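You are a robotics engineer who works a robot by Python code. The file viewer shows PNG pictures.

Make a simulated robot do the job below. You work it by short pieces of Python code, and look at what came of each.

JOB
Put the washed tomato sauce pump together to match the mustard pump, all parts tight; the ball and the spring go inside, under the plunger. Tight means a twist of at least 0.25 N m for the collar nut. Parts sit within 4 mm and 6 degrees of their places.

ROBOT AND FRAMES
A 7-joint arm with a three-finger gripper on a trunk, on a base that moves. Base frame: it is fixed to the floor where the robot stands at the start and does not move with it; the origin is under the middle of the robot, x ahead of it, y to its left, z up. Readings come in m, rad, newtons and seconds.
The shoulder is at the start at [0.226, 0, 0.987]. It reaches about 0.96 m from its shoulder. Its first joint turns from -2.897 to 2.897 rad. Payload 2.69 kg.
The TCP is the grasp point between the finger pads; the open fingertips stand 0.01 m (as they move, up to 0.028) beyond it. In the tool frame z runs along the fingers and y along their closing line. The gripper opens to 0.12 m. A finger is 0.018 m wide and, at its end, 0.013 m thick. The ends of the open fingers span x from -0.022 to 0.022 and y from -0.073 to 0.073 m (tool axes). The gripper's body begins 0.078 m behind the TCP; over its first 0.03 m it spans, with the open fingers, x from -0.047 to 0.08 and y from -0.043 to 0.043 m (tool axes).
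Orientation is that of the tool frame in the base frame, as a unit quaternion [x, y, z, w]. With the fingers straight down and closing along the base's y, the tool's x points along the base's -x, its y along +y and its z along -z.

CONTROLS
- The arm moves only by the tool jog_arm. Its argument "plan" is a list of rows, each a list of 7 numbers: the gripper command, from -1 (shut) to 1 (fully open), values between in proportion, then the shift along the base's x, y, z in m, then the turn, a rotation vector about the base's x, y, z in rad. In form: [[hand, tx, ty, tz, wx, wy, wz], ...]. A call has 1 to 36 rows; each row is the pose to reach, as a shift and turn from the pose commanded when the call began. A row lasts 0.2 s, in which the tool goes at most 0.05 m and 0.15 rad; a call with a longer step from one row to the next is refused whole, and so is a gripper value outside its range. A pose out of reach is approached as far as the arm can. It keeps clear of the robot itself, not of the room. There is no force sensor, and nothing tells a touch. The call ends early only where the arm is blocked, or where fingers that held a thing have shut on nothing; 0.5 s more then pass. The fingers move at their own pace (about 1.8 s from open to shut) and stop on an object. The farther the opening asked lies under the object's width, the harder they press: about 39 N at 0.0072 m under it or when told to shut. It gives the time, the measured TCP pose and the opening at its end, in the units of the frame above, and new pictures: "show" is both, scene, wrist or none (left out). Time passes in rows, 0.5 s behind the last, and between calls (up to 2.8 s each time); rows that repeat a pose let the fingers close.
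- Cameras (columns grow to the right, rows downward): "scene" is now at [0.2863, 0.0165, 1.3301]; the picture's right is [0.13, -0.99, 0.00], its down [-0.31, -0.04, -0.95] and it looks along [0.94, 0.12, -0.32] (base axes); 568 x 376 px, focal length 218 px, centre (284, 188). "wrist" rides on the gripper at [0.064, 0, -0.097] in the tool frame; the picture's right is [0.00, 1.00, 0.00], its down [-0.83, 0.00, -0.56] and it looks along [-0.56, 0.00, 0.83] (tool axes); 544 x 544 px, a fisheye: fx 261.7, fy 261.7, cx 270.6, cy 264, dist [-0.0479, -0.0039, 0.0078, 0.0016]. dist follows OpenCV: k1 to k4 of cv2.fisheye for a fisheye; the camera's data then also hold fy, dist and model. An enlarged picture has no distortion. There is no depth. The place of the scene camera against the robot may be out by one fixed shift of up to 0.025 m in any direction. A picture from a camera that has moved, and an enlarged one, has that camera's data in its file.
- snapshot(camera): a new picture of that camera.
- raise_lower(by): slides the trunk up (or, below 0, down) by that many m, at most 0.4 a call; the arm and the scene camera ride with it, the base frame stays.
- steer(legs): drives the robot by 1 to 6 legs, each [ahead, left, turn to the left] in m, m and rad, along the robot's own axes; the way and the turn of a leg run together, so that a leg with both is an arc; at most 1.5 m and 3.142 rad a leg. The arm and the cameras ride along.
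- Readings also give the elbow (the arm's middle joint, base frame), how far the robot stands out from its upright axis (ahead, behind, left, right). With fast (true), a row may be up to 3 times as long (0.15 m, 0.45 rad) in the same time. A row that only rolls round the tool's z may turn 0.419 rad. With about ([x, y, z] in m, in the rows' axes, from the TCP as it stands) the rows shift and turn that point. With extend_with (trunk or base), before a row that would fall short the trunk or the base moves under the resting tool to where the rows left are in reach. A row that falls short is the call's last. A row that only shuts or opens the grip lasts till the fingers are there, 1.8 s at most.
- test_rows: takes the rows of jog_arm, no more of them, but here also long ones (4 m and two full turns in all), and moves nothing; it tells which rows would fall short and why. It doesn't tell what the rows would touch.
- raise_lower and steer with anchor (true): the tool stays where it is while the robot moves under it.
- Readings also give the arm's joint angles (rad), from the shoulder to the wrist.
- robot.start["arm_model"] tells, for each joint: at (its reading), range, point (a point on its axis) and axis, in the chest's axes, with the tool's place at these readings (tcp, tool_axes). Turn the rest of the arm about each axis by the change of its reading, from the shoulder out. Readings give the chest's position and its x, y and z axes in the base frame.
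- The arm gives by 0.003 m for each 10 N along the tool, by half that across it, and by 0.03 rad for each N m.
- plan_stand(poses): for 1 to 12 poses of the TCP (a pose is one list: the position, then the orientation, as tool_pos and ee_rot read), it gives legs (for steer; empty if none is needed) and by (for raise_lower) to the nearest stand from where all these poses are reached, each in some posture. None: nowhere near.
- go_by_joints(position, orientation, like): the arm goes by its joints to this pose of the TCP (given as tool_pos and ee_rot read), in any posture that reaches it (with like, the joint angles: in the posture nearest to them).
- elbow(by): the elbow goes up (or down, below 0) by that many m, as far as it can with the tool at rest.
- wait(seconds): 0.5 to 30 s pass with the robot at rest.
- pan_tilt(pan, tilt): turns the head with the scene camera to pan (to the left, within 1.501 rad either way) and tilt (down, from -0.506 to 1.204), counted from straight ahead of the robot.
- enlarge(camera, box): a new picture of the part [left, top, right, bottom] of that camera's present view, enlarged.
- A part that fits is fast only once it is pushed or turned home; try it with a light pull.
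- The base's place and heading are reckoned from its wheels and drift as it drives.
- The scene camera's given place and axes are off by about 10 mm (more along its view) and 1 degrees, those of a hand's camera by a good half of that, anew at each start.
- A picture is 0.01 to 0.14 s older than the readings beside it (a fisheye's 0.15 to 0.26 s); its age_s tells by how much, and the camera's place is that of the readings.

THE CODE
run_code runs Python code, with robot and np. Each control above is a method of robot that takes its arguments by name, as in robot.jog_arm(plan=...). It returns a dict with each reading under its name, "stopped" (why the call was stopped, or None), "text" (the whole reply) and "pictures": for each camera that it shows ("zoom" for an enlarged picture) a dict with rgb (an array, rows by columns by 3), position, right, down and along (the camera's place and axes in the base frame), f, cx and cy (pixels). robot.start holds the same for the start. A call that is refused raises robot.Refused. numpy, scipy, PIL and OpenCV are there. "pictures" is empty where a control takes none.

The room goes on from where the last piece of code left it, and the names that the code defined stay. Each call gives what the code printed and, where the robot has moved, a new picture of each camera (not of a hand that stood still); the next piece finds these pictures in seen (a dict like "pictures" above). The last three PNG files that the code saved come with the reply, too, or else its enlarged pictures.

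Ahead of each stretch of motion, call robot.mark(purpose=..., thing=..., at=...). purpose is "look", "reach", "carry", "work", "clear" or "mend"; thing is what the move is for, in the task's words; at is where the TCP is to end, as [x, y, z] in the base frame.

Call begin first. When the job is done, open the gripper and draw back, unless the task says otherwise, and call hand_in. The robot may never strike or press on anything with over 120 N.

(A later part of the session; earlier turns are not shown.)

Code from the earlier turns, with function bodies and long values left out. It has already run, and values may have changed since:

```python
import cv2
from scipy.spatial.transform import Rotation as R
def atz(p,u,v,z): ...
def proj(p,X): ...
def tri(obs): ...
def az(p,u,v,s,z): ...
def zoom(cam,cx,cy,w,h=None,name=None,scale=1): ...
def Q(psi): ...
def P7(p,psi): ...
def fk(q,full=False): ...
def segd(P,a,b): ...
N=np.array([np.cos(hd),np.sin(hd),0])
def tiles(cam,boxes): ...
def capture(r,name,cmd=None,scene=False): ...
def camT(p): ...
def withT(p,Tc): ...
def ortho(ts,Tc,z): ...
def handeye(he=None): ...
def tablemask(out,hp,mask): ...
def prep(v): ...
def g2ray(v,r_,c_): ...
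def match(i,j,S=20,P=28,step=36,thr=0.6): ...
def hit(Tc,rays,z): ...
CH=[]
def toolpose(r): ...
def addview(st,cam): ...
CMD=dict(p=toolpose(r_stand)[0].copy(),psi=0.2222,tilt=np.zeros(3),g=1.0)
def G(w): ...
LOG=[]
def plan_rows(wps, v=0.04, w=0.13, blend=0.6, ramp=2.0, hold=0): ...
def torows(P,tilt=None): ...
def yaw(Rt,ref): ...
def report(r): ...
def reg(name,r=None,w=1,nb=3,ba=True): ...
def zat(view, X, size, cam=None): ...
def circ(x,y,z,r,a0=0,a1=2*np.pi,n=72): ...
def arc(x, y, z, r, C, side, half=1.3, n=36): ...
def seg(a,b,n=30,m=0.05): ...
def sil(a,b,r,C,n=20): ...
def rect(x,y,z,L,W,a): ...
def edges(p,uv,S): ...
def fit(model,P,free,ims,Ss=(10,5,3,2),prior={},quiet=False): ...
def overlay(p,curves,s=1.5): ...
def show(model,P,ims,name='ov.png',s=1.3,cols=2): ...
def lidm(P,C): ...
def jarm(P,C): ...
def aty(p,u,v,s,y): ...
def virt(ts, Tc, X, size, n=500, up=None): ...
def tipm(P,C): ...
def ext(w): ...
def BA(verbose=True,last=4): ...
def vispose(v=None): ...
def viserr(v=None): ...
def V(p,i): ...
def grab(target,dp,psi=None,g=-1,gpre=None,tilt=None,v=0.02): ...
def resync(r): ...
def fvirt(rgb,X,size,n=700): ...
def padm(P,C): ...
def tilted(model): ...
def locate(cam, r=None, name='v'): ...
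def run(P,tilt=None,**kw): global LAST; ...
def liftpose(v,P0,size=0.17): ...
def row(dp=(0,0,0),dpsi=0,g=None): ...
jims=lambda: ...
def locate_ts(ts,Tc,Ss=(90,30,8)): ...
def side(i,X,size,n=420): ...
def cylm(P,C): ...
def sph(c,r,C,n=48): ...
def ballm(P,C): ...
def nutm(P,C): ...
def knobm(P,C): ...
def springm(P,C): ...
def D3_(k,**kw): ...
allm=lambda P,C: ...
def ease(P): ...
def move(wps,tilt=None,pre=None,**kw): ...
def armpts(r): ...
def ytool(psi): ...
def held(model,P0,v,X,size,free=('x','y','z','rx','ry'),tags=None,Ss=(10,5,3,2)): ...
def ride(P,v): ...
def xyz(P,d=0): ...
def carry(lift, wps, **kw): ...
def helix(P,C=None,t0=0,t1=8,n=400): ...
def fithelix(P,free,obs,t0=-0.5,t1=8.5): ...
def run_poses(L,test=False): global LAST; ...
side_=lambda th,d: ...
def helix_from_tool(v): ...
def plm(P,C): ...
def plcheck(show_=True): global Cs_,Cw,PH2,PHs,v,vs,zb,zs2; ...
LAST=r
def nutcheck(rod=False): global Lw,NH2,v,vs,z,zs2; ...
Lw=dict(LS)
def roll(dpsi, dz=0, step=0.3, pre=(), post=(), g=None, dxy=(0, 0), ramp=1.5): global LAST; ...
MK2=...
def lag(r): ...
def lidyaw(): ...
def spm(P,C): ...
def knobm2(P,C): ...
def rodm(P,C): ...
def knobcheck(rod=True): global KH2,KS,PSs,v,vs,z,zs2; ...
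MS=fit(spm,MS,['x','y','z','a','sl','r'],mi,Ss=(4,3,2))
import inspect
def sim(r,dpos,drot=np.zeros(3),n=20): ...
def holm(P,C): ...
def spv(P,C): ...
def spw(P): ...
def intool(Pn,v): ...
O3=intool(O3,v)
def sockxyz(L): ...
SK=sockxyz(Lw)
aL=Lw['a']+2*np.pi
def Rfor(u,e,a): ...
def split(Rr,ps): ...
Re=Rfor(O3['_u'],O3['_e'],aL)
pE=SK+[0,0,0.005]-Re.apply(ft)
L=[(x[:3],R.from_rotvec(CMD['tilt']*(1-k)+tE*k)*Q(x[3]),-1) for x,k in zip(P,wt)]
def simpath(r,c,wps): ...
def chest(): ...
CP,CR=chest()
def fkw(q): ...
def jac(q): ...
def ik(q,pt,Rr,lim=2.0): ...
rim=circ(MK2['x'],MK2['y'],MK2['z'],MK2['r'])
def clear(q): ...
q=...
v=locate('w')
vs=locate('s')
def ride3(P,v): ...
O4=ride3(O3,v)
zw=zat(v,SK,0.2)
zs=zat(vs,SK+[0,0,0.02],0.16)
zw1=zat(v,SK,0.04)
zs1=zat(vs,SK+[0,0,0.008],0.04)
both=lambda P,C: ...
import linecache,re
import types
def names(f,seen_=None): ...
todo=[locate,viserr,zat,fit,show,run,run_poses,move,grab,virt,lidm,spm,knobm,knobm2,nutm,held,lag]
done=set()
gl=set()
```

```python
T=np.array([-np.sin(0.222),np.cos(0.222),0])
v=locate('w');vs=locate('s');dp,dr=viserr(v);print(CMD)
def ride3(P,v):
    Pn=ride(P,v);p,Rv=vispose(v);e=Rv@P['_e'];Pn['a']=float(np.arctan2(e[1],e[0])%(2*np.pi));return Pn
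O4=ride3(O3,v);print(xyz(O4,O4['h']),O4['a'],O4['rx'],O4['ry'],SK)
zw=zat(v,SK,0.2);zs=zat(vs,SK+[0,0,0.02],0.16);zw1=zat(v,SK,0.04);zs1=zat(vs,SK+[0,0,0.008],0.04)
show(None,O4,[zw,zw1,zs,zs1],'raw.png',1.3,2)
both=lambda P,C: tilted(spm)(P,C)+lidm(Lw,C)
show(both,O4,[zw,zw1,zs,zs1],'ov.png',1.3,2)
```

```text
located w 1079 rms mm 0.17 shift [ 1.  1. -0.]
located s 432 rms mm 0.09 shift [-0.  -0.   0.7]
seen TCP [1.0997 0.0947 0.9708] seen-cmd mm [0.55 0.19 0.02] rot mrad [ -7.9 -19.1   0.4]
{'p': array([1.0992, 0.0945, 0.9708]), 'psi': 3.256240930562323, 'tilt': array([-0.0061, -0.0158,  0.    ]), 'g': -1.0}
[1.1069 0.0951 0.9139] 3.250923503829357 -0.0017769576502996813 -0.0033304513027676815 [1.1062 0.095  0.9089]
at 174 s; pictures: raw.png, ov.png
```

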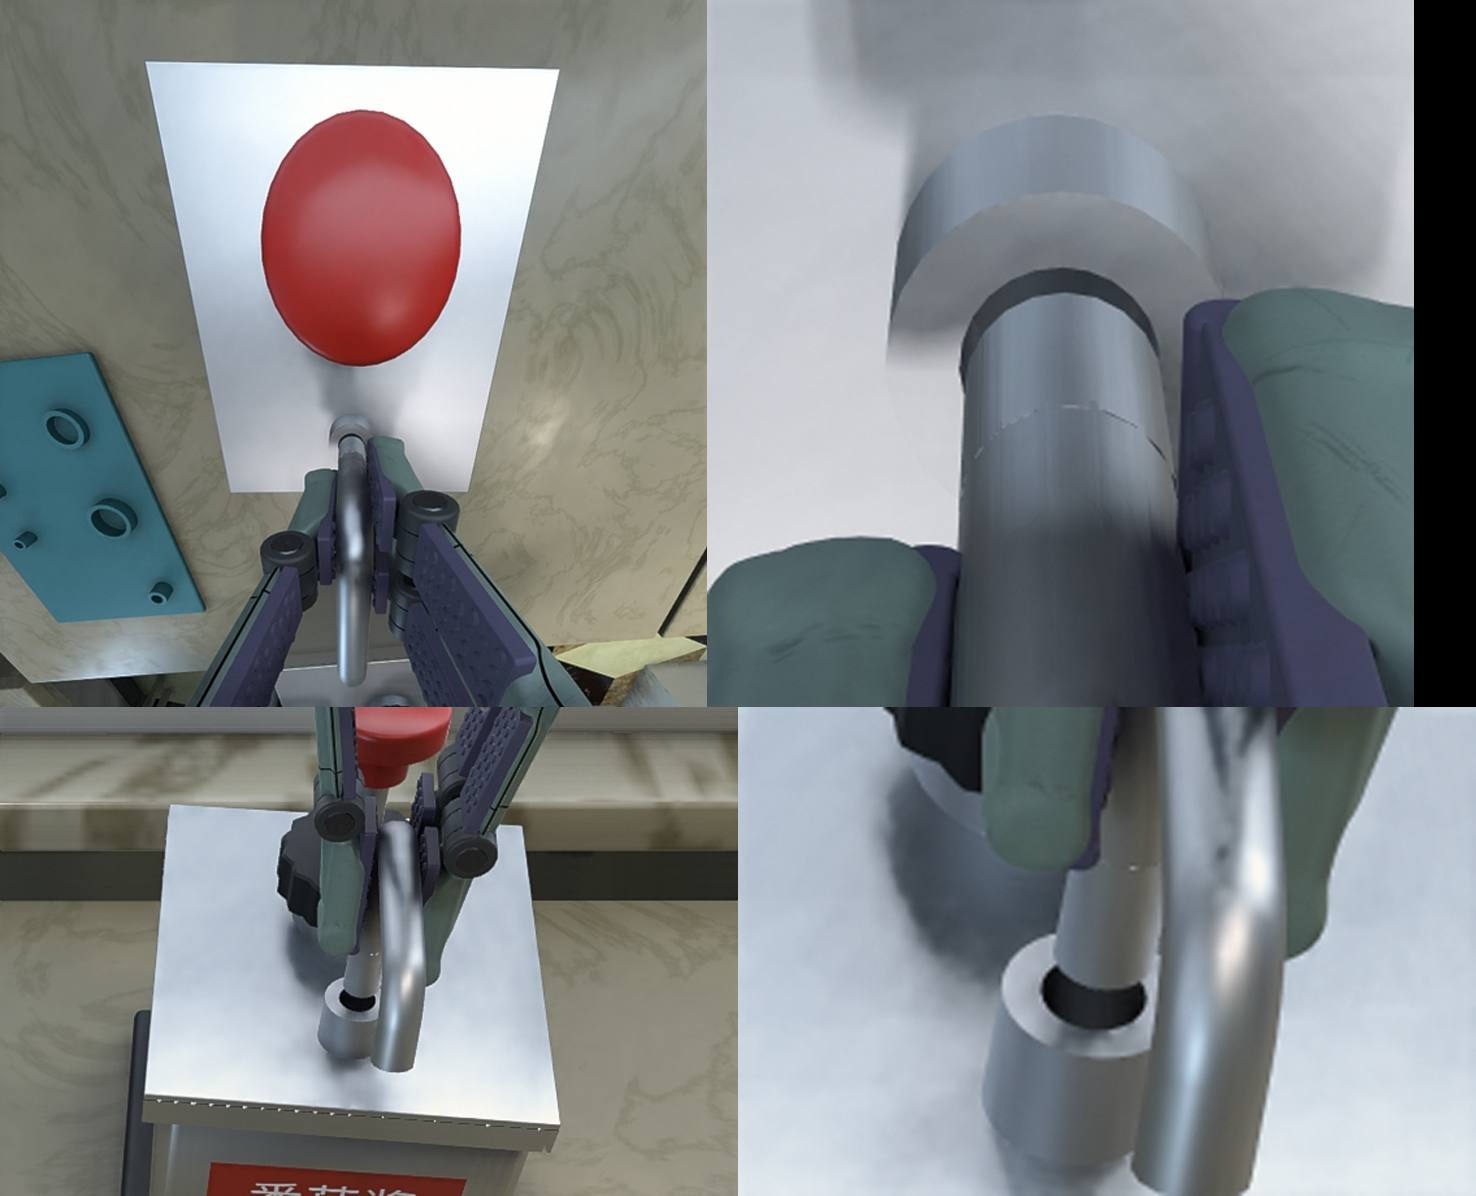

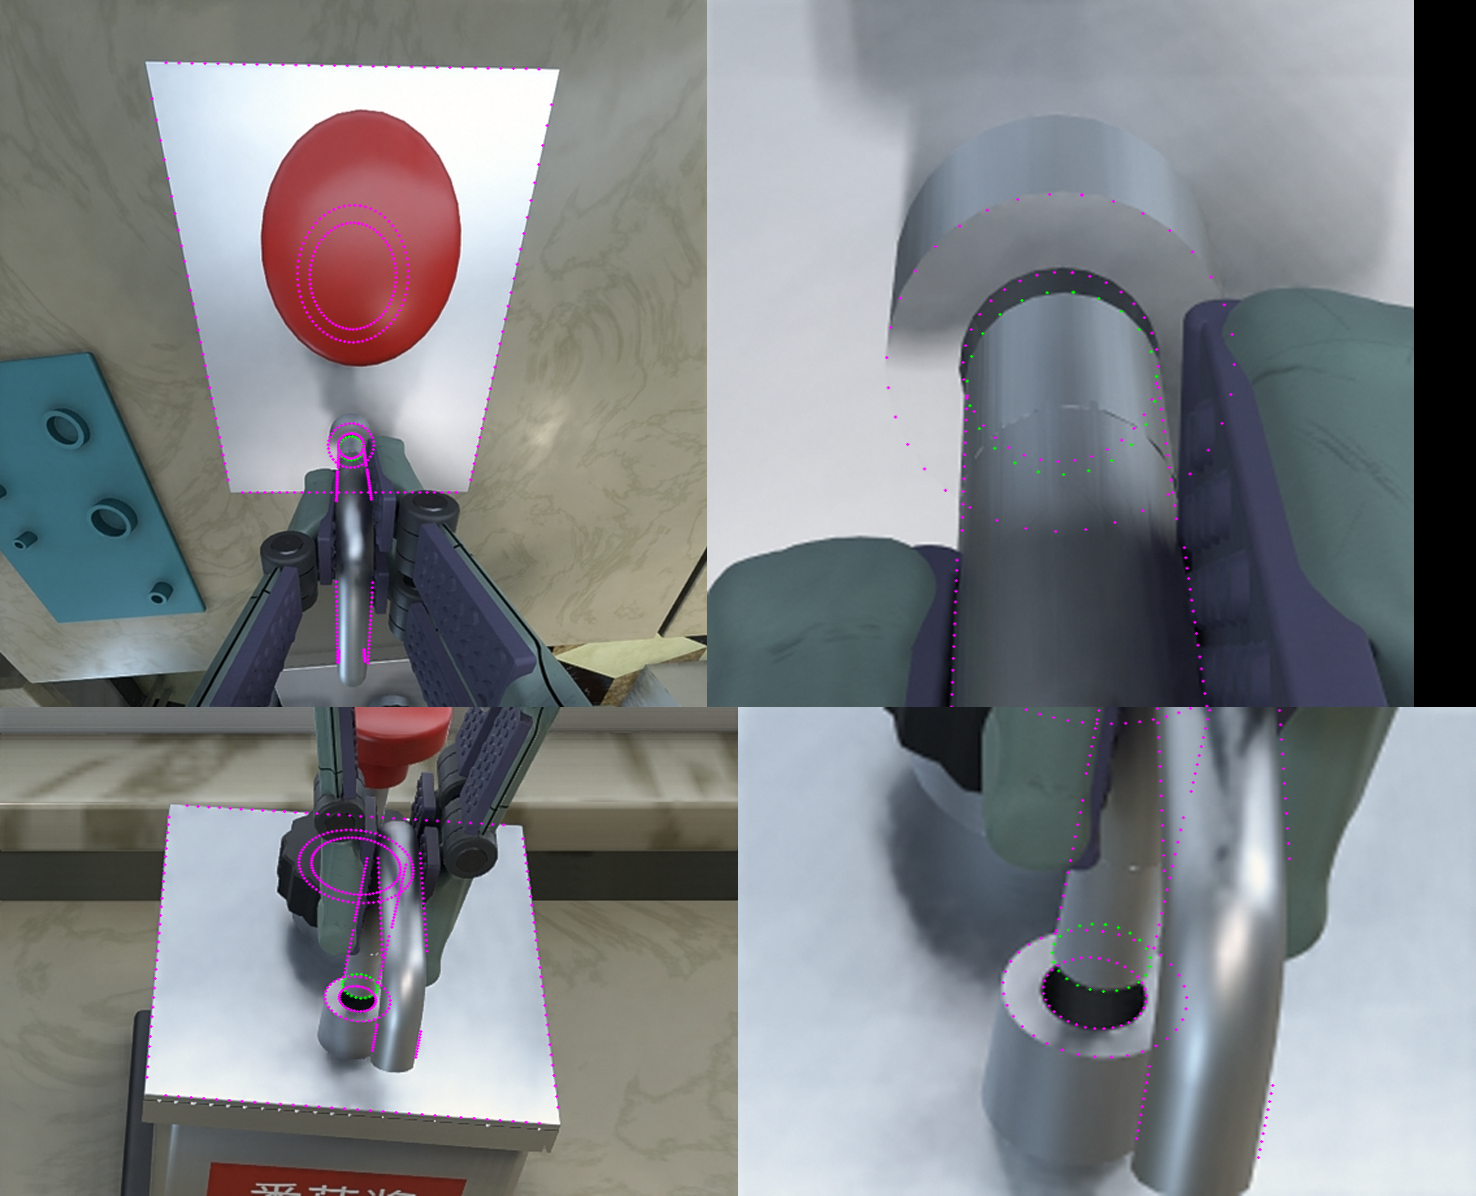

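```python
def arcdir(P,C): return np.arctan2(C[1]-P['y'],C[0]-P['x'])
def sockm(P,C):
    a_=arcdir(P,C);sc=C[2]>1.3
    return [('si',circ(P['x'],P['y'],P['z'],P['ri'],a_-1.45,a_+1.45,36)),('so',circ(P['x'],P['y'],P['z'],P['ro'],a_-(1.9 if sc else 0.9),a_+(0.5 if sc else 1.4),30))]
def footm(P,C):
    a_=arcdir(P,C);sc=C[2]>1.3;S_=P['Ss'] if sc else P['Sw']
    return [('f',circ(S_['x']+P['dx'],S_['y']+P['dy'],S_['z']+P['dz'],P['r'],a_-1.15,a_+1.05,30))]
def offs(v,vs,guess,size=0.03):
    zw1=zat(v,SK,size);zs1=zat(vs,SK+[0,0,0.004],size)
    S0=dict(x=SK[0],y=SK[1],z=SK[2],ri=0.0063,ro=0.011)
    Sw=fit(sockm,S0,['x','y','ri','ro'],[zw1],Ss=(8,4,2));Ss_=fit(sockm,S0,['x','y','ri','ro'],[zs1],Ss=(5,3,2))
    F=dict(x=SK[0],y=SK[1],Sw=Sw,Ss=Ss_,dx=guess[0],dy=guess[1],dz=guess[2],r=0.006)
    F1=fit(footm,F,['dx','dy','dz'],[zw1,zs1],Ss=(6,3,2));F2=fit(footm,F1,['dx','dy','dz','r'],[zw1,zs1],Ss=(3,2))
    print('foot - socket mm',[round(F1[k]*1000,2) for k in('dx','dy','dz')],[round(F2[k]*1000,2) for k in('dx','dy','dz','r')],'bore',round(Sw['ri']*1000,2),round(Ss_['ri']*1000,2))
    show(lambda P,C:footm(P,C)+sockm(P['Ss'] if C[2]>1.3 else P['Sw'],C),F1,[zw1,zs1],'ov.png',1.3,2);return F1
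FO=offs(v,vs,xyz(O4,O4['h'])-SK)
Lw2=fit(lidm,Lw,['x','y','a'],[(zat(v,SK+[0.03,0,0],0.22),['e0','e1','e2','e3'])],Ss=(5,3,2))
# spout in the scene view: side lean and heading
zs2=zat(vs,SK+[-0.02,0,0.045],0.07)
O5=spw(fit(spv,dict(O4,a0=O4['a'],s=0,f=0,ro=0,pi=0,rl=0.006),['s','ro','a'],[(zs2,['hor','tip']),(zw1,['up','low'])],Ss=(5,3,2)))
print(O5['a'],O5['rx'],O5['ry']);show(tilted(spm),O5,[zs2],'ov2.png',2,1)
```

```text
{'x': 1.1063, 'y': 0.0951, 'ri': 0.0063, 'ro': 0.0109} median px [0.15]
{'x': 1.1059, 'y': 0.0951, 'ri': 0.0061, 'ro': 0.0109} median px [0.11]
{'dx': 0.0005, 'dy': -0.0001, 'dz': 0.0056} median px [0.23, 0.16]
{'dx': 0.0005, 'dy': -0.0001, 'dz': 0.0055, 'r': 0.006} median px [0.18, 0.16]
foot - socket mm [0.52, -0.06, 5.57] [0.53, -0.06, 5.52, 5.97] bore 6.29 6.09
{'x': 1.1708, 'y': 0.1019, 'a': -3.0343} median px [0.04]
{'s': -0.0001, 'ro': 0.0024, 'a': 3.2507} median px [0.69, 0.28]
3.250721335936492 -0.004209927394777917 -0.0035975148937316443
at 174 s; pictures: ov.png, ov2.png
```

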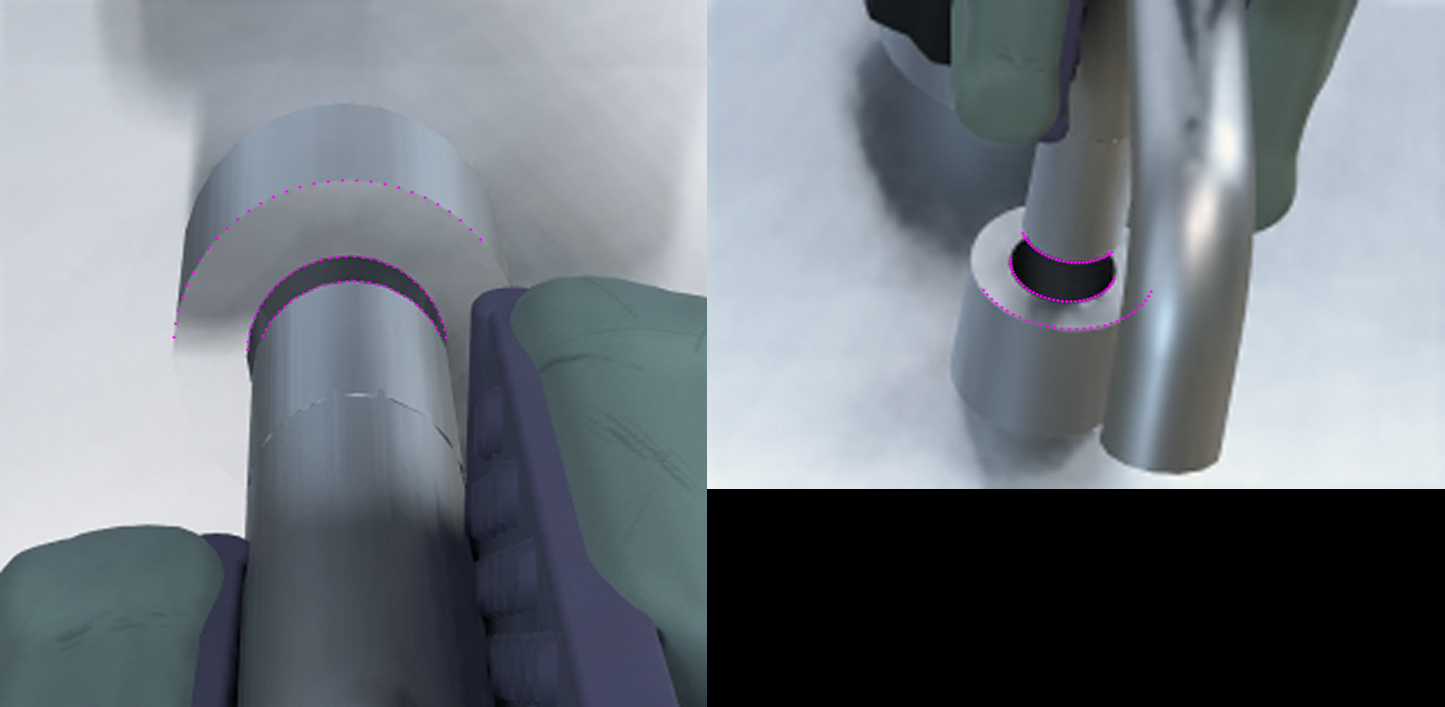

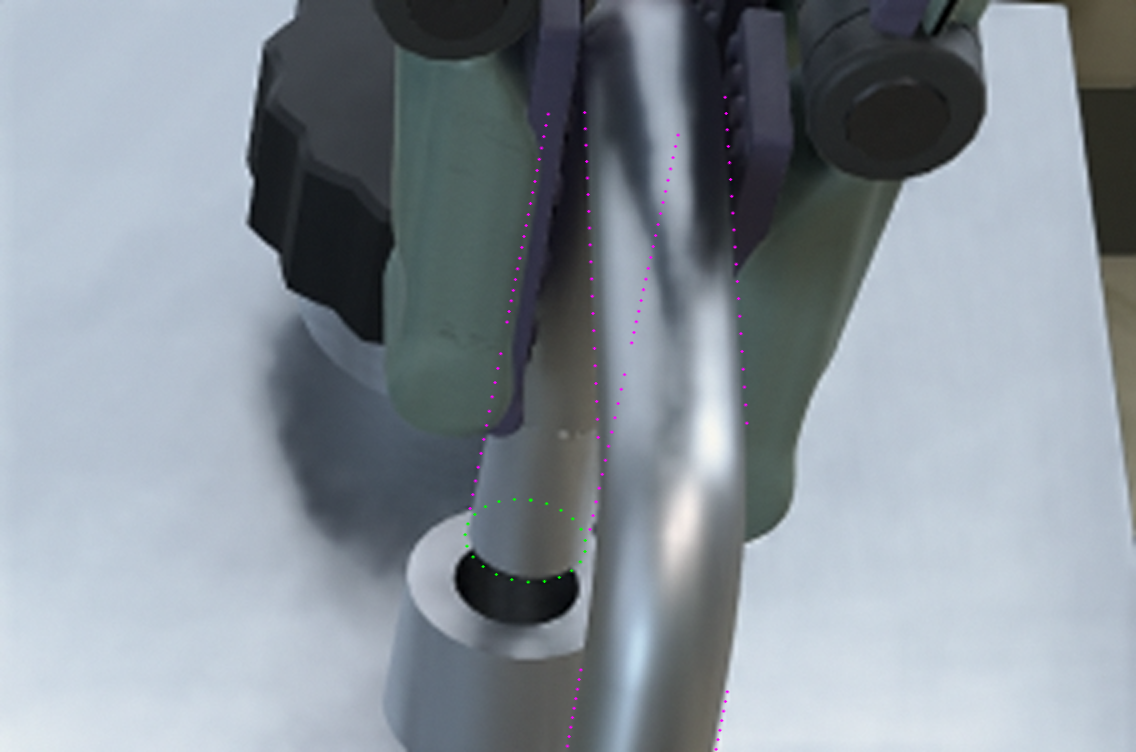

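```python
r=run([row((-0.0005,0.00005,-0.0025)),row((-0.0005,0.00005,-0.0037))],tilt=CMD['tilt']+[0.0,0.0,0])
v=locate('w');vs=locate('s');dp,dr=viserr(v)
O4=ride3(O3,v);print(((xyz(O4,O4['h'])-SK)*1000).round(2),O4['a'],O4['rx'],O4['ry'])
FO=offs(v,vs,xyz(O4,O4['h'])-SK+[-0.0002,-0.00015,0.0005])
```

```text
t 175.1 stopped None cmd [1.0987 0.0946 0.9671] 3.2562 | fk-cmd mm [-0.8 -0.6 -0.2] read-cmd [-1.4  1.1 -0.2] rot mrad [-0.5 -2.7 -3.9]
  grip 0.0119 q [1.269, 1.829, -1.306, 1.911, 1.887, -1.719, -2.33] elbow [0.8534, -0.1662, 1.136] chest [0.5542, 0.093, 1.0341]
located w 1060 rms mm 0.18 shift [1.6 0.8 0.1]
located s 430 rms mm 0.09 shift [-0.1 -0.   0.7]
seen TCP [1.0996 0.0945 0.9669] seen-cmd mm [ 0.95 -0.11 -0.18] rot mrad [ -8.5 -19.3  -0.9]
[ 0.65 -0.21  1.14] 3.249556691760722 -0.0024484146796159333 -0.0035426105646401244
{'x': 1.1063, 'y': 0.0951, 'ri': 0.0063, 'ro': 0.011} median px [0.19]
{'x': 1.1059, 'y': 0.0951, 'ri': 0.006, 'ro': 0.0108} median px [0.22]
{'dx': 0.0004, 'dy': -0.0003, 'dz': 0.0015} median px [0.22, 0.28]
{'dx': 0.0004, 'dy': -0.0003, 'dz': 0.0014, 'r': 0.006} median px [0.17, 0.26]
foot - socket mm [0.38, -0.35, 1.46] [0.41, -0.34, 1.38, 5.96] bore 6.3 6.03
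at 175 s; pictures: scene, wrist, ov.png
```

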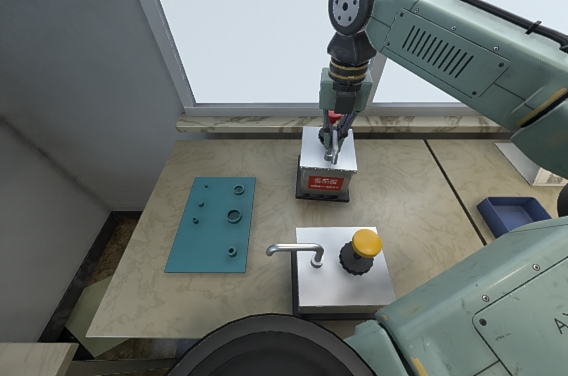

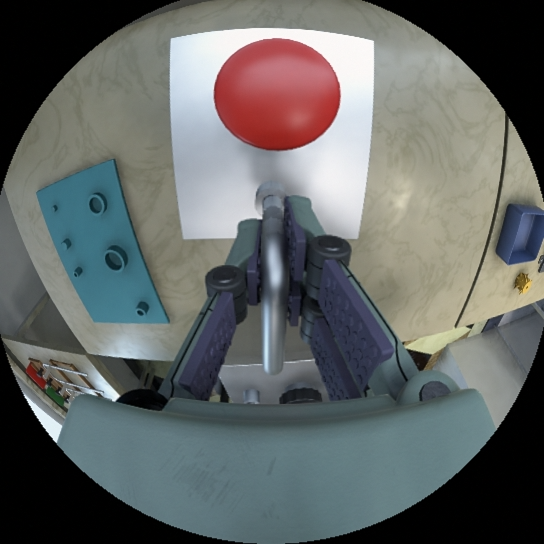

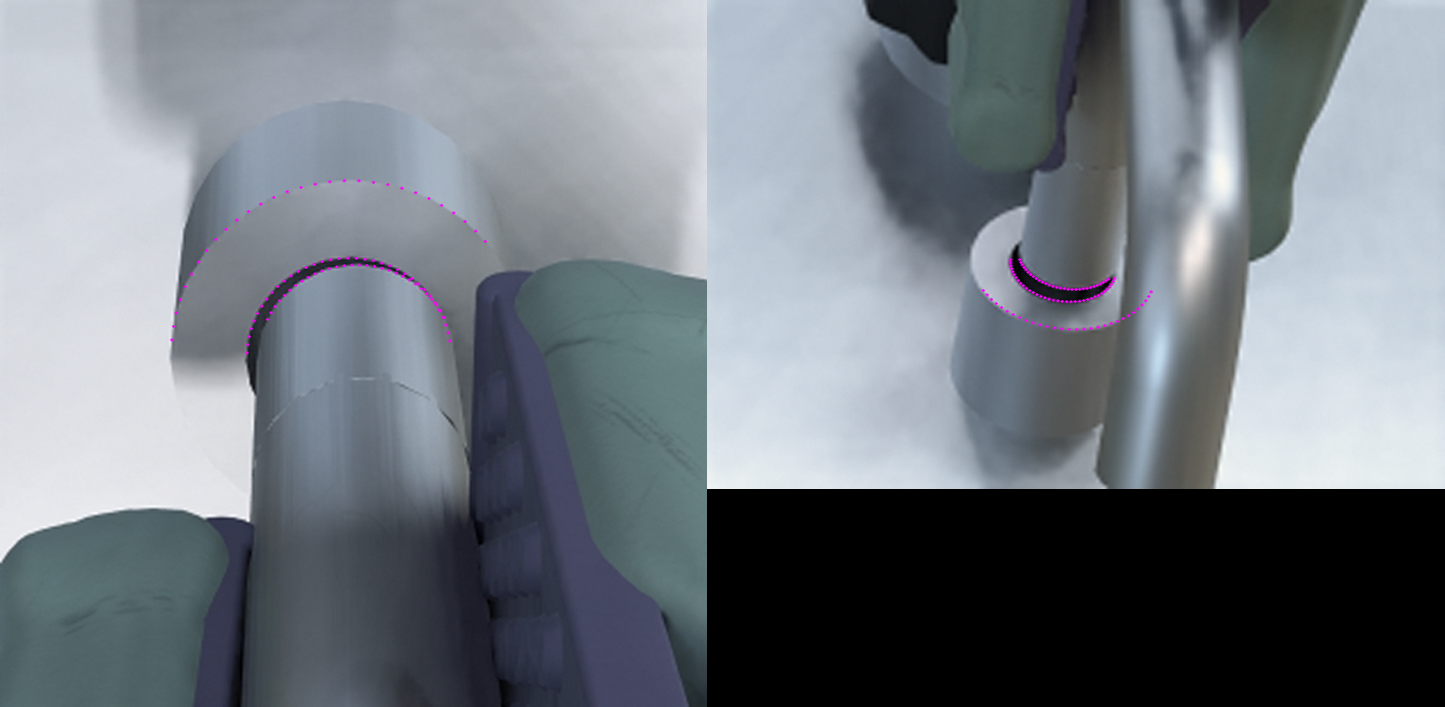

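```python
cx_,cy_=-0.00042,0.00038
r=run([row((cx_,cy_,-0.0006)),row((cx_,cy_,-0.0022)),row((cx_,cy_,-0.005))])
v=locate('w');vs=locate('s');dp,dr=viserr(v)
O4=ride3(O3,v);print(((xyz(O4,O4['h'])-SK)*1000).round(2),O4['a'],O4['rx'],O4['ry'])
zw1=zat(v,SK,0.04);zs1=zat(vs,SK+[0,0,0.008],0.04)
show(None,O4,[zw1,zs1],'raw.png',1.3,2);show(both,O4,[zw1,zs1],'ov.png',1.3,2)
```

```text
t 176.1 stopped None cmd [1.0982 0.095  0.9621] 3.2562 | fk-cmd mm [-0.4  0.4  0.2] read-cmd [-1.  -0.6 -1.7] rot mrad [-1.  -3.8 -1.1]
  grip 0.0119 q [1.267, 1.822, -1.312, 1.918, 1.878, -1.714, -2.327] elbow [0.8547, -0.1666, 1.1317] chest [0.5542, 0.0931, 1.0341]
located w 1025 rms mm 0.16 shift [ 1.1 -0.4  0. ]
located s 435 rms mm 0.1 shift [-0.1 -0.   0.7]
seen TCP [1.0989 0.0948 0.9624] seen-cmd mm [ 0.67 -0.19  0.24] rot mrad [ -8.3 -19.   -1.3]
[-0.07  0.1  -3.44] 3.2492156426358365 -0.002213536313218276 -0.0032667588404398807
at 176 s; pictures: scene, wrist, raw.png, ov.png
```

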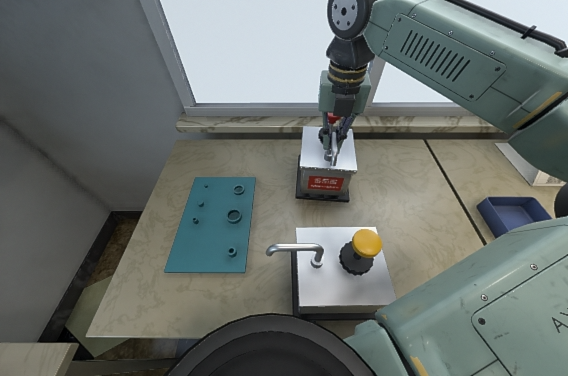

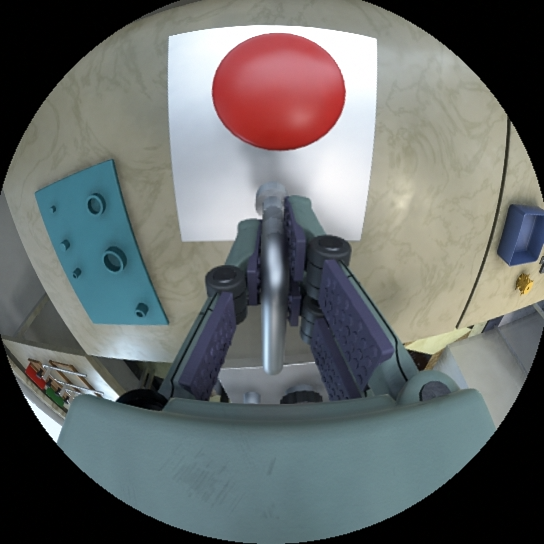

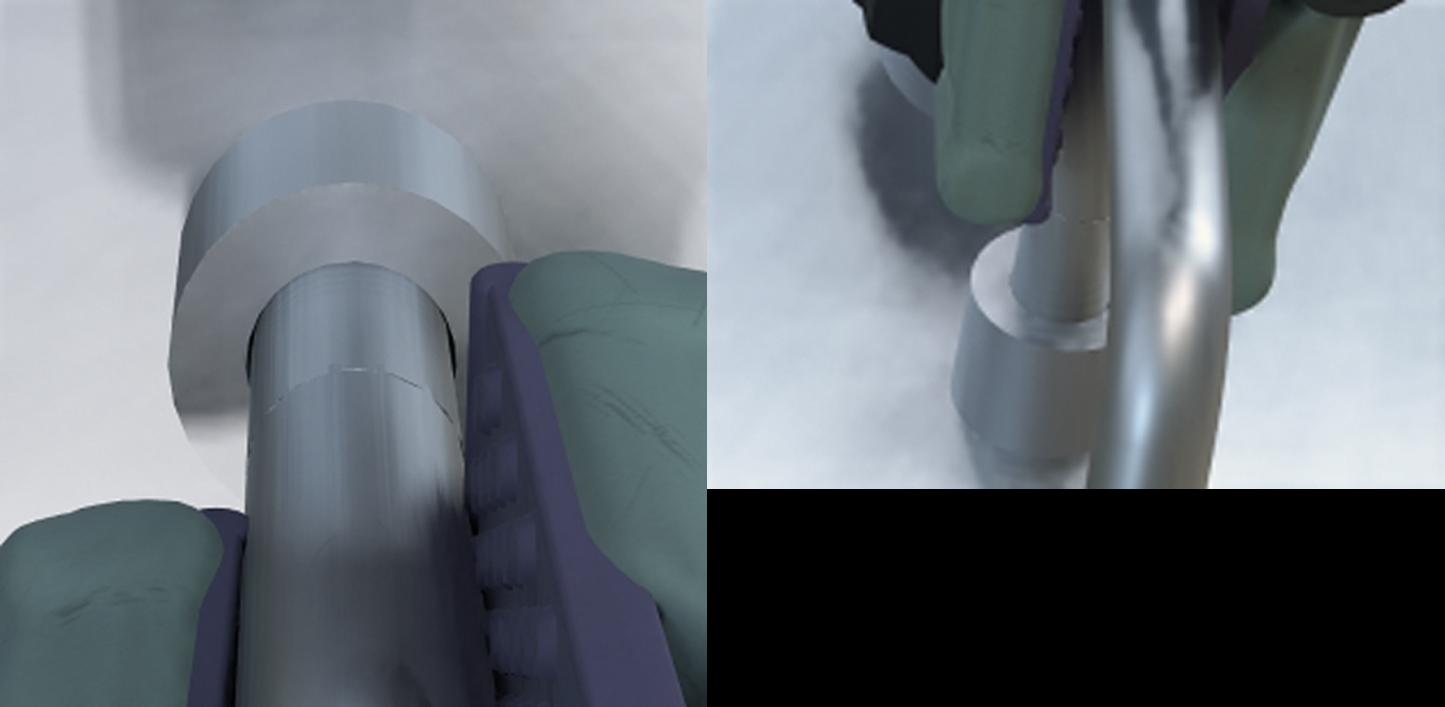

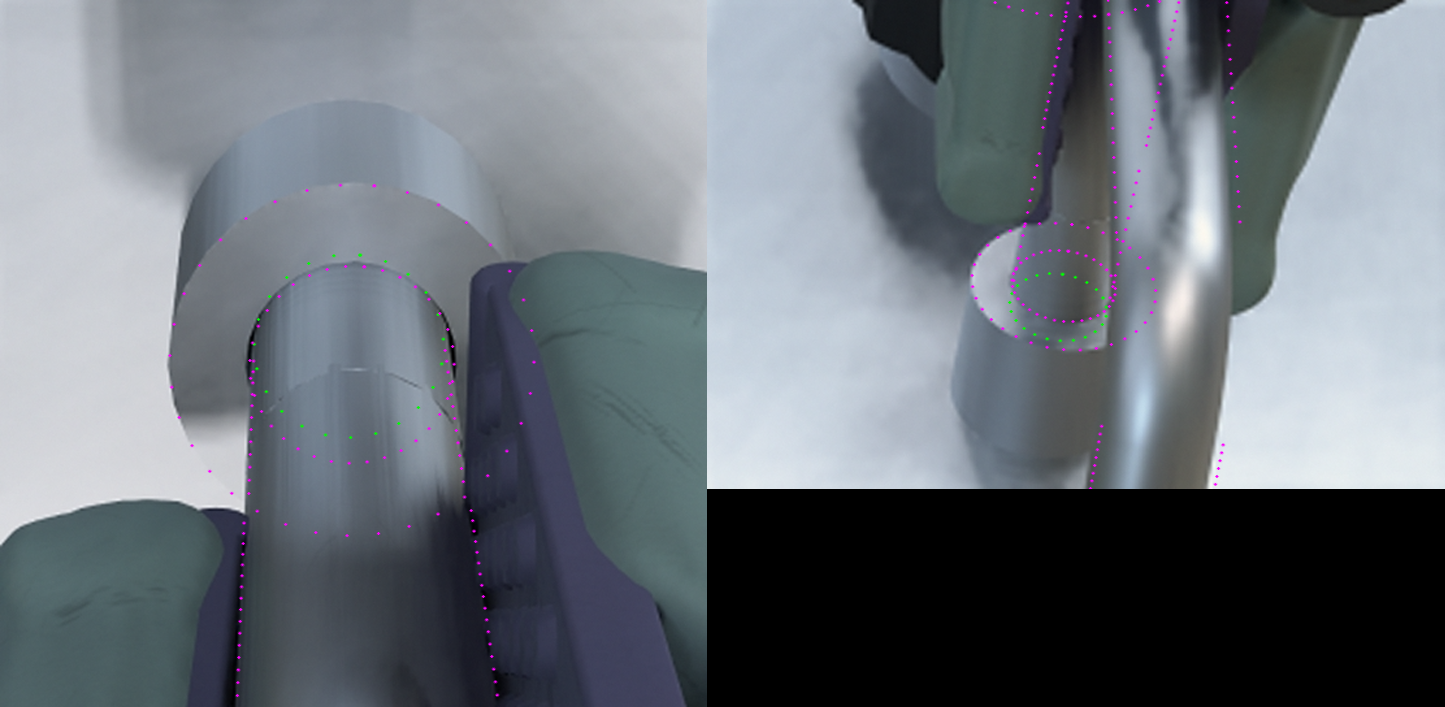

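```python
zwA=zw1;vA=v
ring=lambda P,C:[('ring',circ(P['x'],P['y'],P['z']-P['hr'],0.006,arcdir(P,C)-1.1,arcdir(P,C)+1.1,24))]
ref_w=zoom('wrist',273,235,90);ref_w2=zoom('wrist',273,350,70)
robot.mark(purpose='work',thing='spout',at=[float(CMD['p'][0]),float(CMD['p'][1]),0.9477])
r=move([(np.r_[CMD['p'][:2],0.9407],CMD['psi'],-1)],v=0.005,ramp=1.5)
v=locate('w');vs=locate('s');dp,dr=viserr(v)
O4=ride3(O3,v);print(((xyz(O4,O4['h'])-SK)*1000).round(2),'corner z',O4['z'],MS['z'],O4['a'],O4['rx'],O4['ry'])
zw1=zat(v,SK,0.04);zs1=zat(vs,SK+[0,0,0.008],0.04)
show(None,O4,[zw1,zs1],'raw.png',1.3,2)
show(None,O4,[ref_w,zoom('wrist',273,235,90),ref_w2,zoom('wrist',273,350,70)],'cmp.png',1.0,2)
```

```text
t 177.6 stopped None cmd [1.0982 0.095  0.9407] 3.2562 | fk-cmd mm [ 0.  -0.3  6.9] read-cmd [-1.6 -0.6  8.4] rot mrad [ 1.8 -7.1 -2.9]
  grip 0.0119 q [1.274, 1.806, -1.337, 1.937, 1.855, -1.688, -2.323] elbow [0.8518, -0.1748, 1.1295] chest [0.5545, 0.0938, 1.0361]
located w 951 rms mm 0.18 shift [ 0.4  0.  -0.3]
located s 435 rms mm 0.09 shift [-1.  -0.2 -0.8]
seen TCP [1.0987 0.0945 0.9473] seen-cmd mm [ 0.47 -0.44  6.57] rot mrad [ -4.4 -23.3  -1. ]
[ -0.02   0.09 -18.5 ] corner z 0.960589575776762 0.9607823640035055 3.249484765929714 0.0017393512506874902 -0.007596637630105005
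at 178 s; pictures: scene, wrist, raw.png, cmp.png
```

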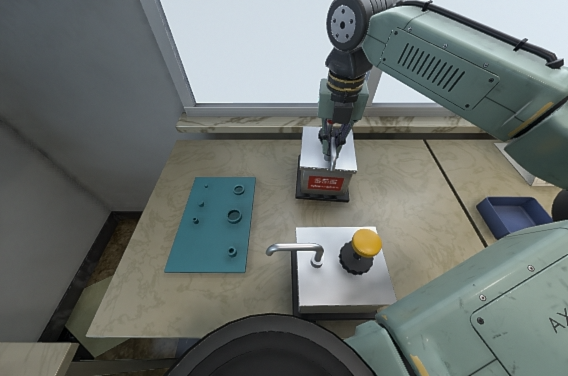

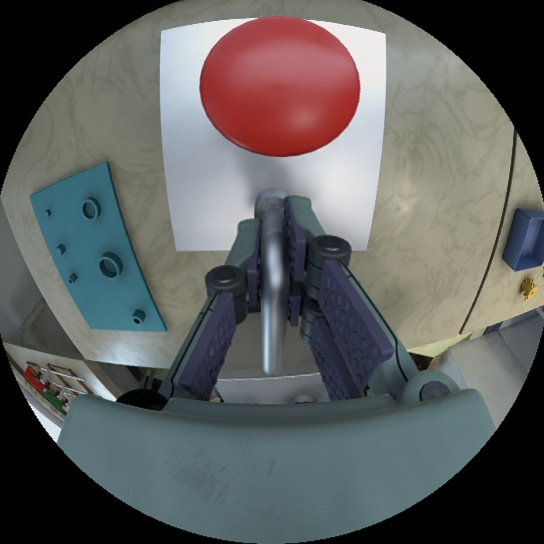

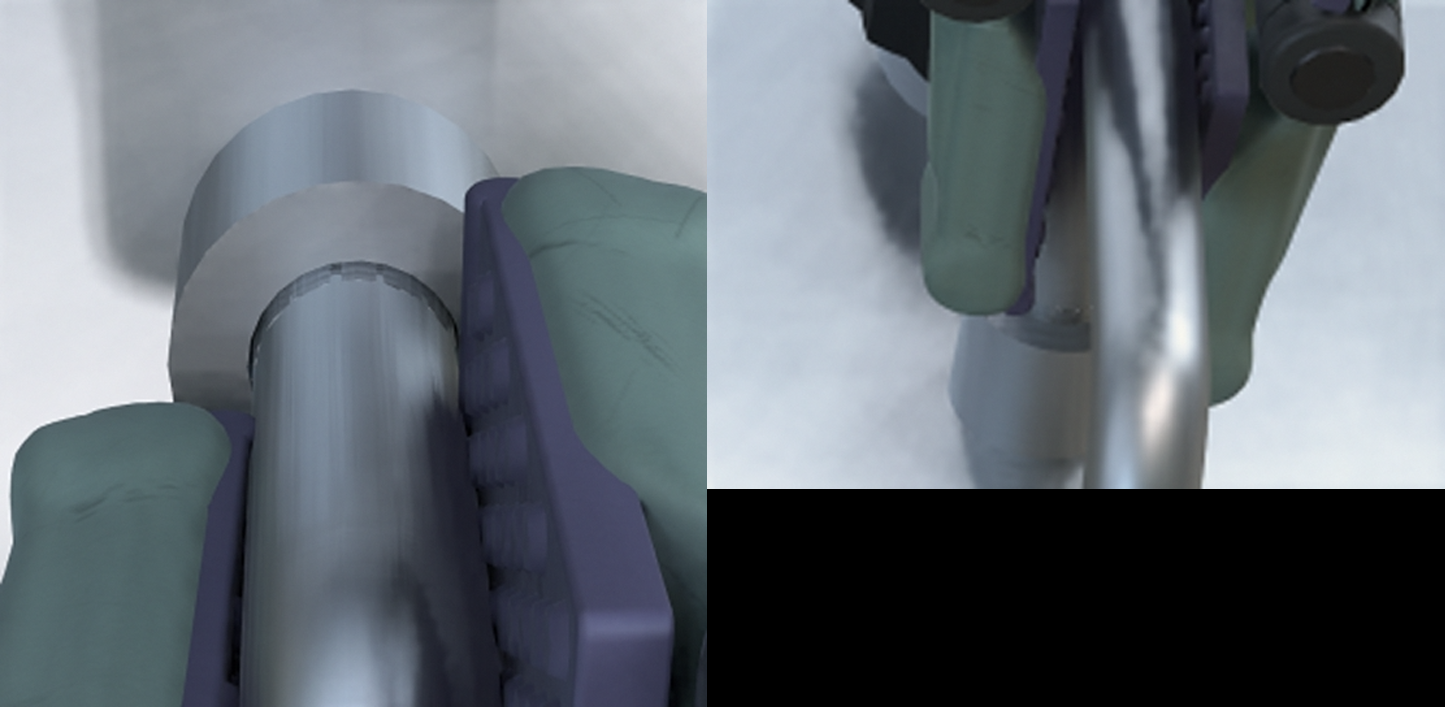

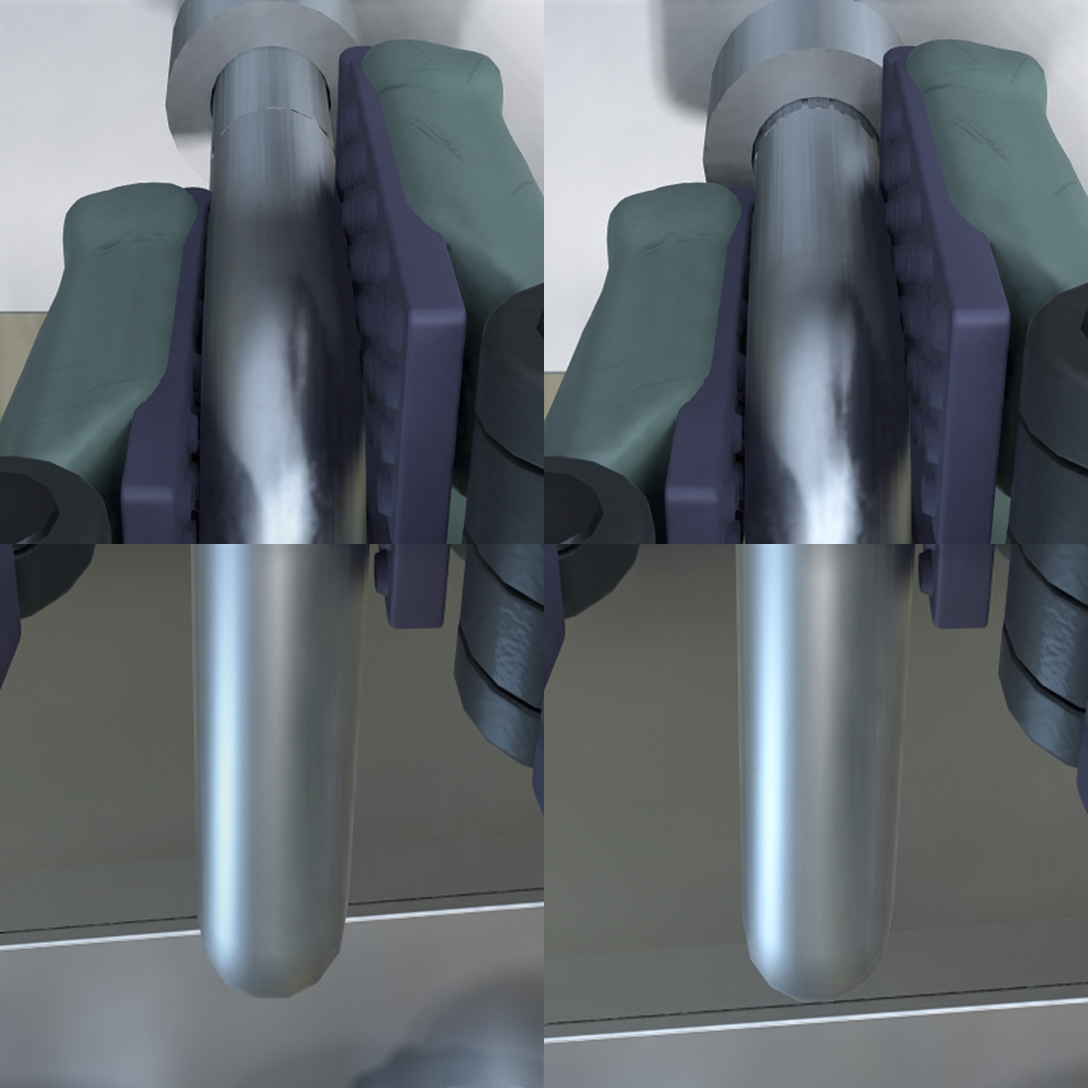

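```python
zsA=zat(vs,SK+[-0.02,0,-0.02],0.16);ref_w=zoom('wrist',273,235,90);zwA=zw1
robot.mark(purpose='work',thing='spout',at=[float(CMD['p'][0]),float(CMD['p'][1]),0.9507])
r=move([(np.r_[CMD['p'][:2],0.9507],CMD['psi'],-1)],v=0.005,ramp=1.0)
v=locate('w');vs=locate('s');dp,dr=viserr(v)
O4=ride3(O3,v);print(((xyz(O4,O4['h'])-SK)*1000).round(2),'corner z',O4['z'],MS['z'],O4['a'],O4['rx'],O4['ry'])
zsB=zat(vs,SK+[-0.02,0,-0.02],0.16)
show(None,O4,[ref_w,zoom('wrist',273,235,90)],'cmp.png',1.3,2)
show(lidm,Lw,[zsA,zsB],'ov.png',1.4,2)
for z_ in(zsA,zsB): fit(tilted(lidm),Lw,['z','ry','rx'],[(z_,['e0','e1','e2','e3'])],Ss=(6,3,2))
```

```text
t 178.7 stopped None cmd [1.0982 0.095  0.9507] 3.2562 | fk-cmd mm [-0.7 -1.  -0.4] read-cmd [ 0.5  0.1 -1.1] rot mrad [ 0.2  2.2 -3.6]
  grip 0.0119 q [1.271, 1.808, -1.333, 1.929, 1.864, -1.7, -2.325] elbow [0.8542, -0.1683, 1.1301] chest [0.5545, 0.0938, 1.0346]
located w 946 rms mm 0.17 shift [ 0.6  0.5 -2.4]
located s 434 rms mm 0.1 shift [ 0.3  0.1 -0.1]
seen TCP [1.0988 0.0945 0.9475] seen-cmd mm [ 0.61 -0.44 -3.25] rot mrad [ -4.4 -20.8  -1. ]
[ -0.02   0.08 -18.33] corner z 0.9607530145015635 0.9607823640035055 3.2494988350710226 0.0017350039413917427 -0.005094551315113515
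{'z': 0.8911, 'ry': -0.0058, 'rx': 0.0017} median px [0.13]
{'z': 0.8919, 'ry': -0.0028, 'rx': 0.0001} median px [0.11]
at 179 s; pictures: scene, wrist, cmp.png, ov.png
```

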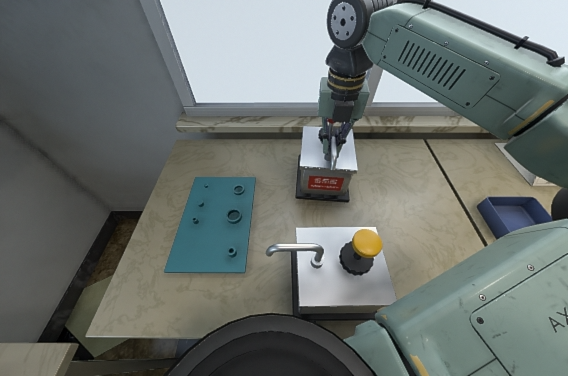

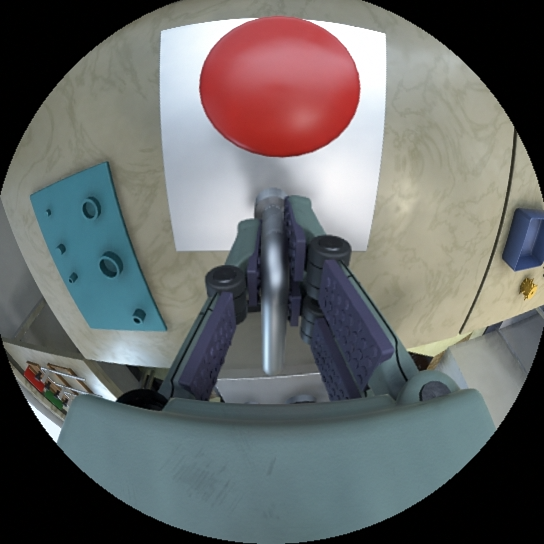

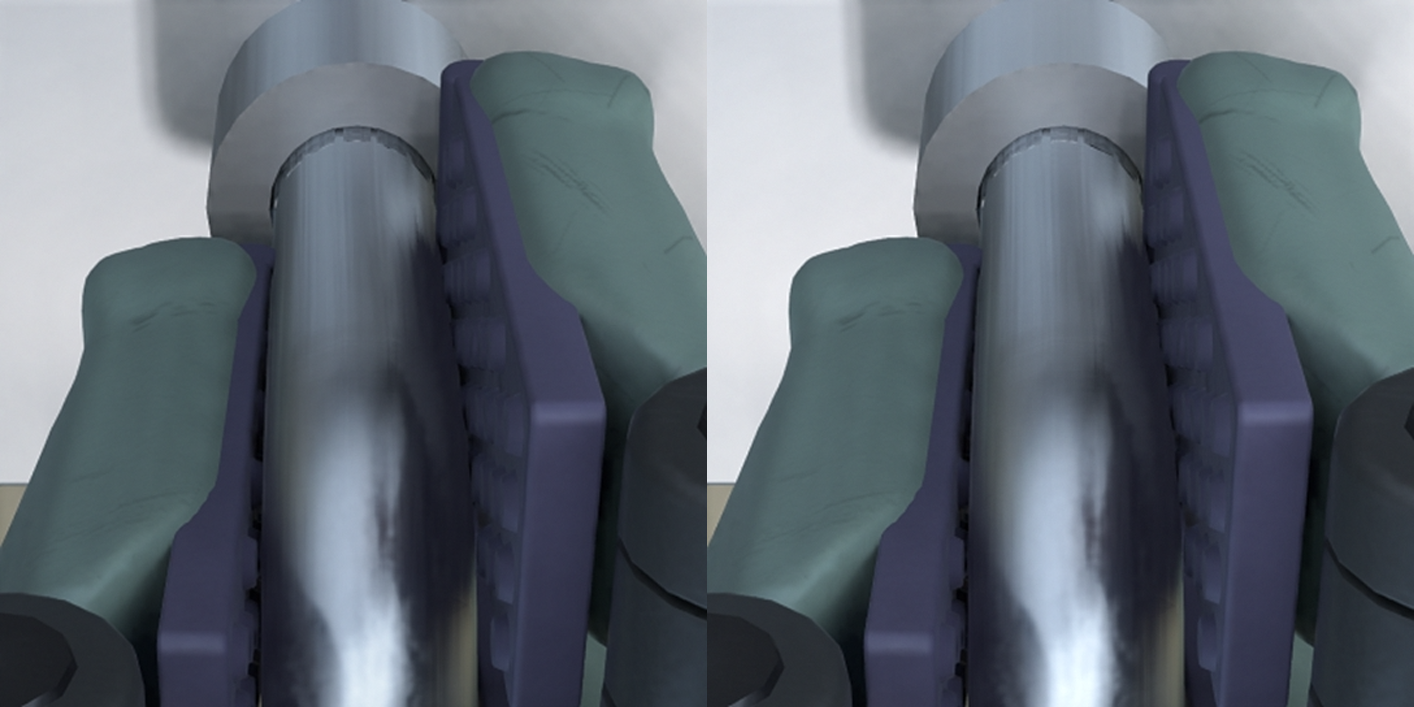

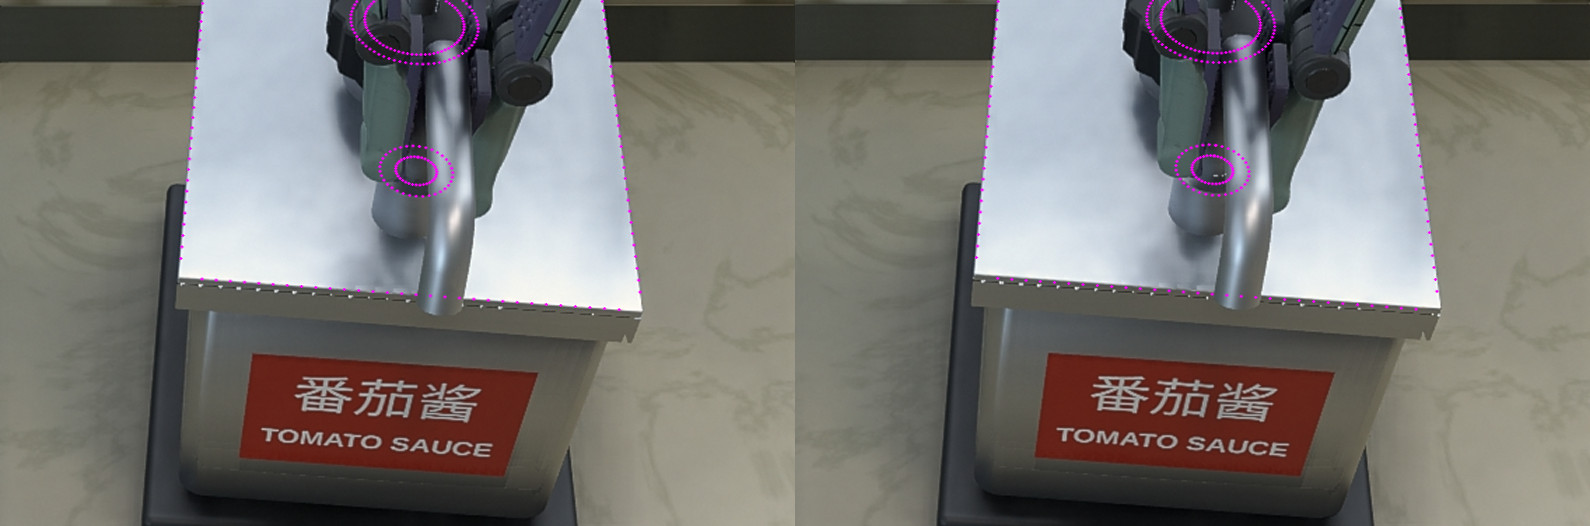

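```python
def shiftp(A,B,box):
    l,t,r_,b_=[int(x_/1.4) for x_ in box]
    a_=cv2.cvtColor(A['rgb'],cv2.COLOR_RGB2GRAY).astype(np.float32);b2=cv2.cvtColor(B['rgb'],cv2.COLOR_RGB2GRAY).astype(np.float32)
    Wm=np.array([[1,0,l],[0,1,t-2]],np.float32)
    cc,Wm=cv2.findTransformECC(a_[t:b_,l:r_],b2,Wm,cv2.MOTION_TRANSLATION,(3,200,1e-6),None,3)
    return np.array([Wm[0,2]-l,Wm[1,2]-t]),cc
eL=np.array([np.cos(aL),np.sin(aL),0])
for nme,box,X in [('table',(660,120,780,400),np.array([1.17,-0.04,0.76])),('label',(250,360,520,470),SK+eL*0.028+[0,0,-0.075]),('lid left',(165,255,230,312),SK+eL*0.034+[0,0.068,-0.02]),('lid right',(590,290,655,345),SK+eL*0.034+[0,-0.068,-0.02]),('lid mid',(270,275,400,305),SK+eL*0.034+[0,0.02,-0.02]),('socket',(366,198,415,240),SK+[0,0,-0.016]),('finger L',(355,140,405,184),SK+[-0.01,0.01,0.014]),('finger R',(476,180,502,224),SK+[-0.02,-0.01,0.014]),('knuckle',(490,50,560,110),SK+[-0.03,-0.02,0.05]),('tip',(415,285,470,322),SK+eL*0.08+[0,0,0.03])]:
    try:
        s_,cc=shiftp(zsA,zsB,box);d0=proj(zsB,X)-proj(zsA,X);dz=proj(zsB,X+[0,0,0.001])-proj(zsB,X)
        print(nme,s_.round(2),round(cc,3),'rise mm',round(float((s_-d0)[1]/dz[1]),2))
    except Exception as e: print(nme,'fail')
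zs1b=zat(vs,SK+[0,0,0.008],0.04);show(None,O4,[zs1,zs1b],'raw.png',1.4,2)
a=robot.snapshot(camera='scene');print({k:x_ for k,x_ in a['pictures']['scene'].items() if k!='rgb'})
```

```text
table [ 1.24 -0.75] 0.993 rise mm 0.15
label [ 0.74 -0.41] 0.986 rise mm 0.0
lid left [ 0.6  -2.36] 0.991 rise mm 1.08
lid right [ 2.5  -2.18] 0.998 rise mm 1.11
lid mid [ 4.41 -2.04] 0.995 rise mm 0.93
socket [ 1.55 -1.92] 0.994 rise mm 0.71
finger L [ 1.2  -3.25] 0.963 rise mm 1.34
finger R [ 1.94 -3.3 ] 0.998 rise mm 1.43
knuckle [ 2.15 -4.58] 0.998 rise mm 1.86
tip [ 1.75 -2.77] 0.982 rise mm 1.31
{'position': array([0.6818, 0.1222, 1.3082]), 'right': array([ 0.2224, -0.975 ,  0.    ]), 'down': array([-0.7639, -0.1742, -0.6214]), 'along': array([ 0.6059,  0.1382, -0.7835]), 'f': 217.8, 'cx': 284.0, 'cy': 188.0, 'age_s': 0.042}
at 179 s; pictures: raw.png
```

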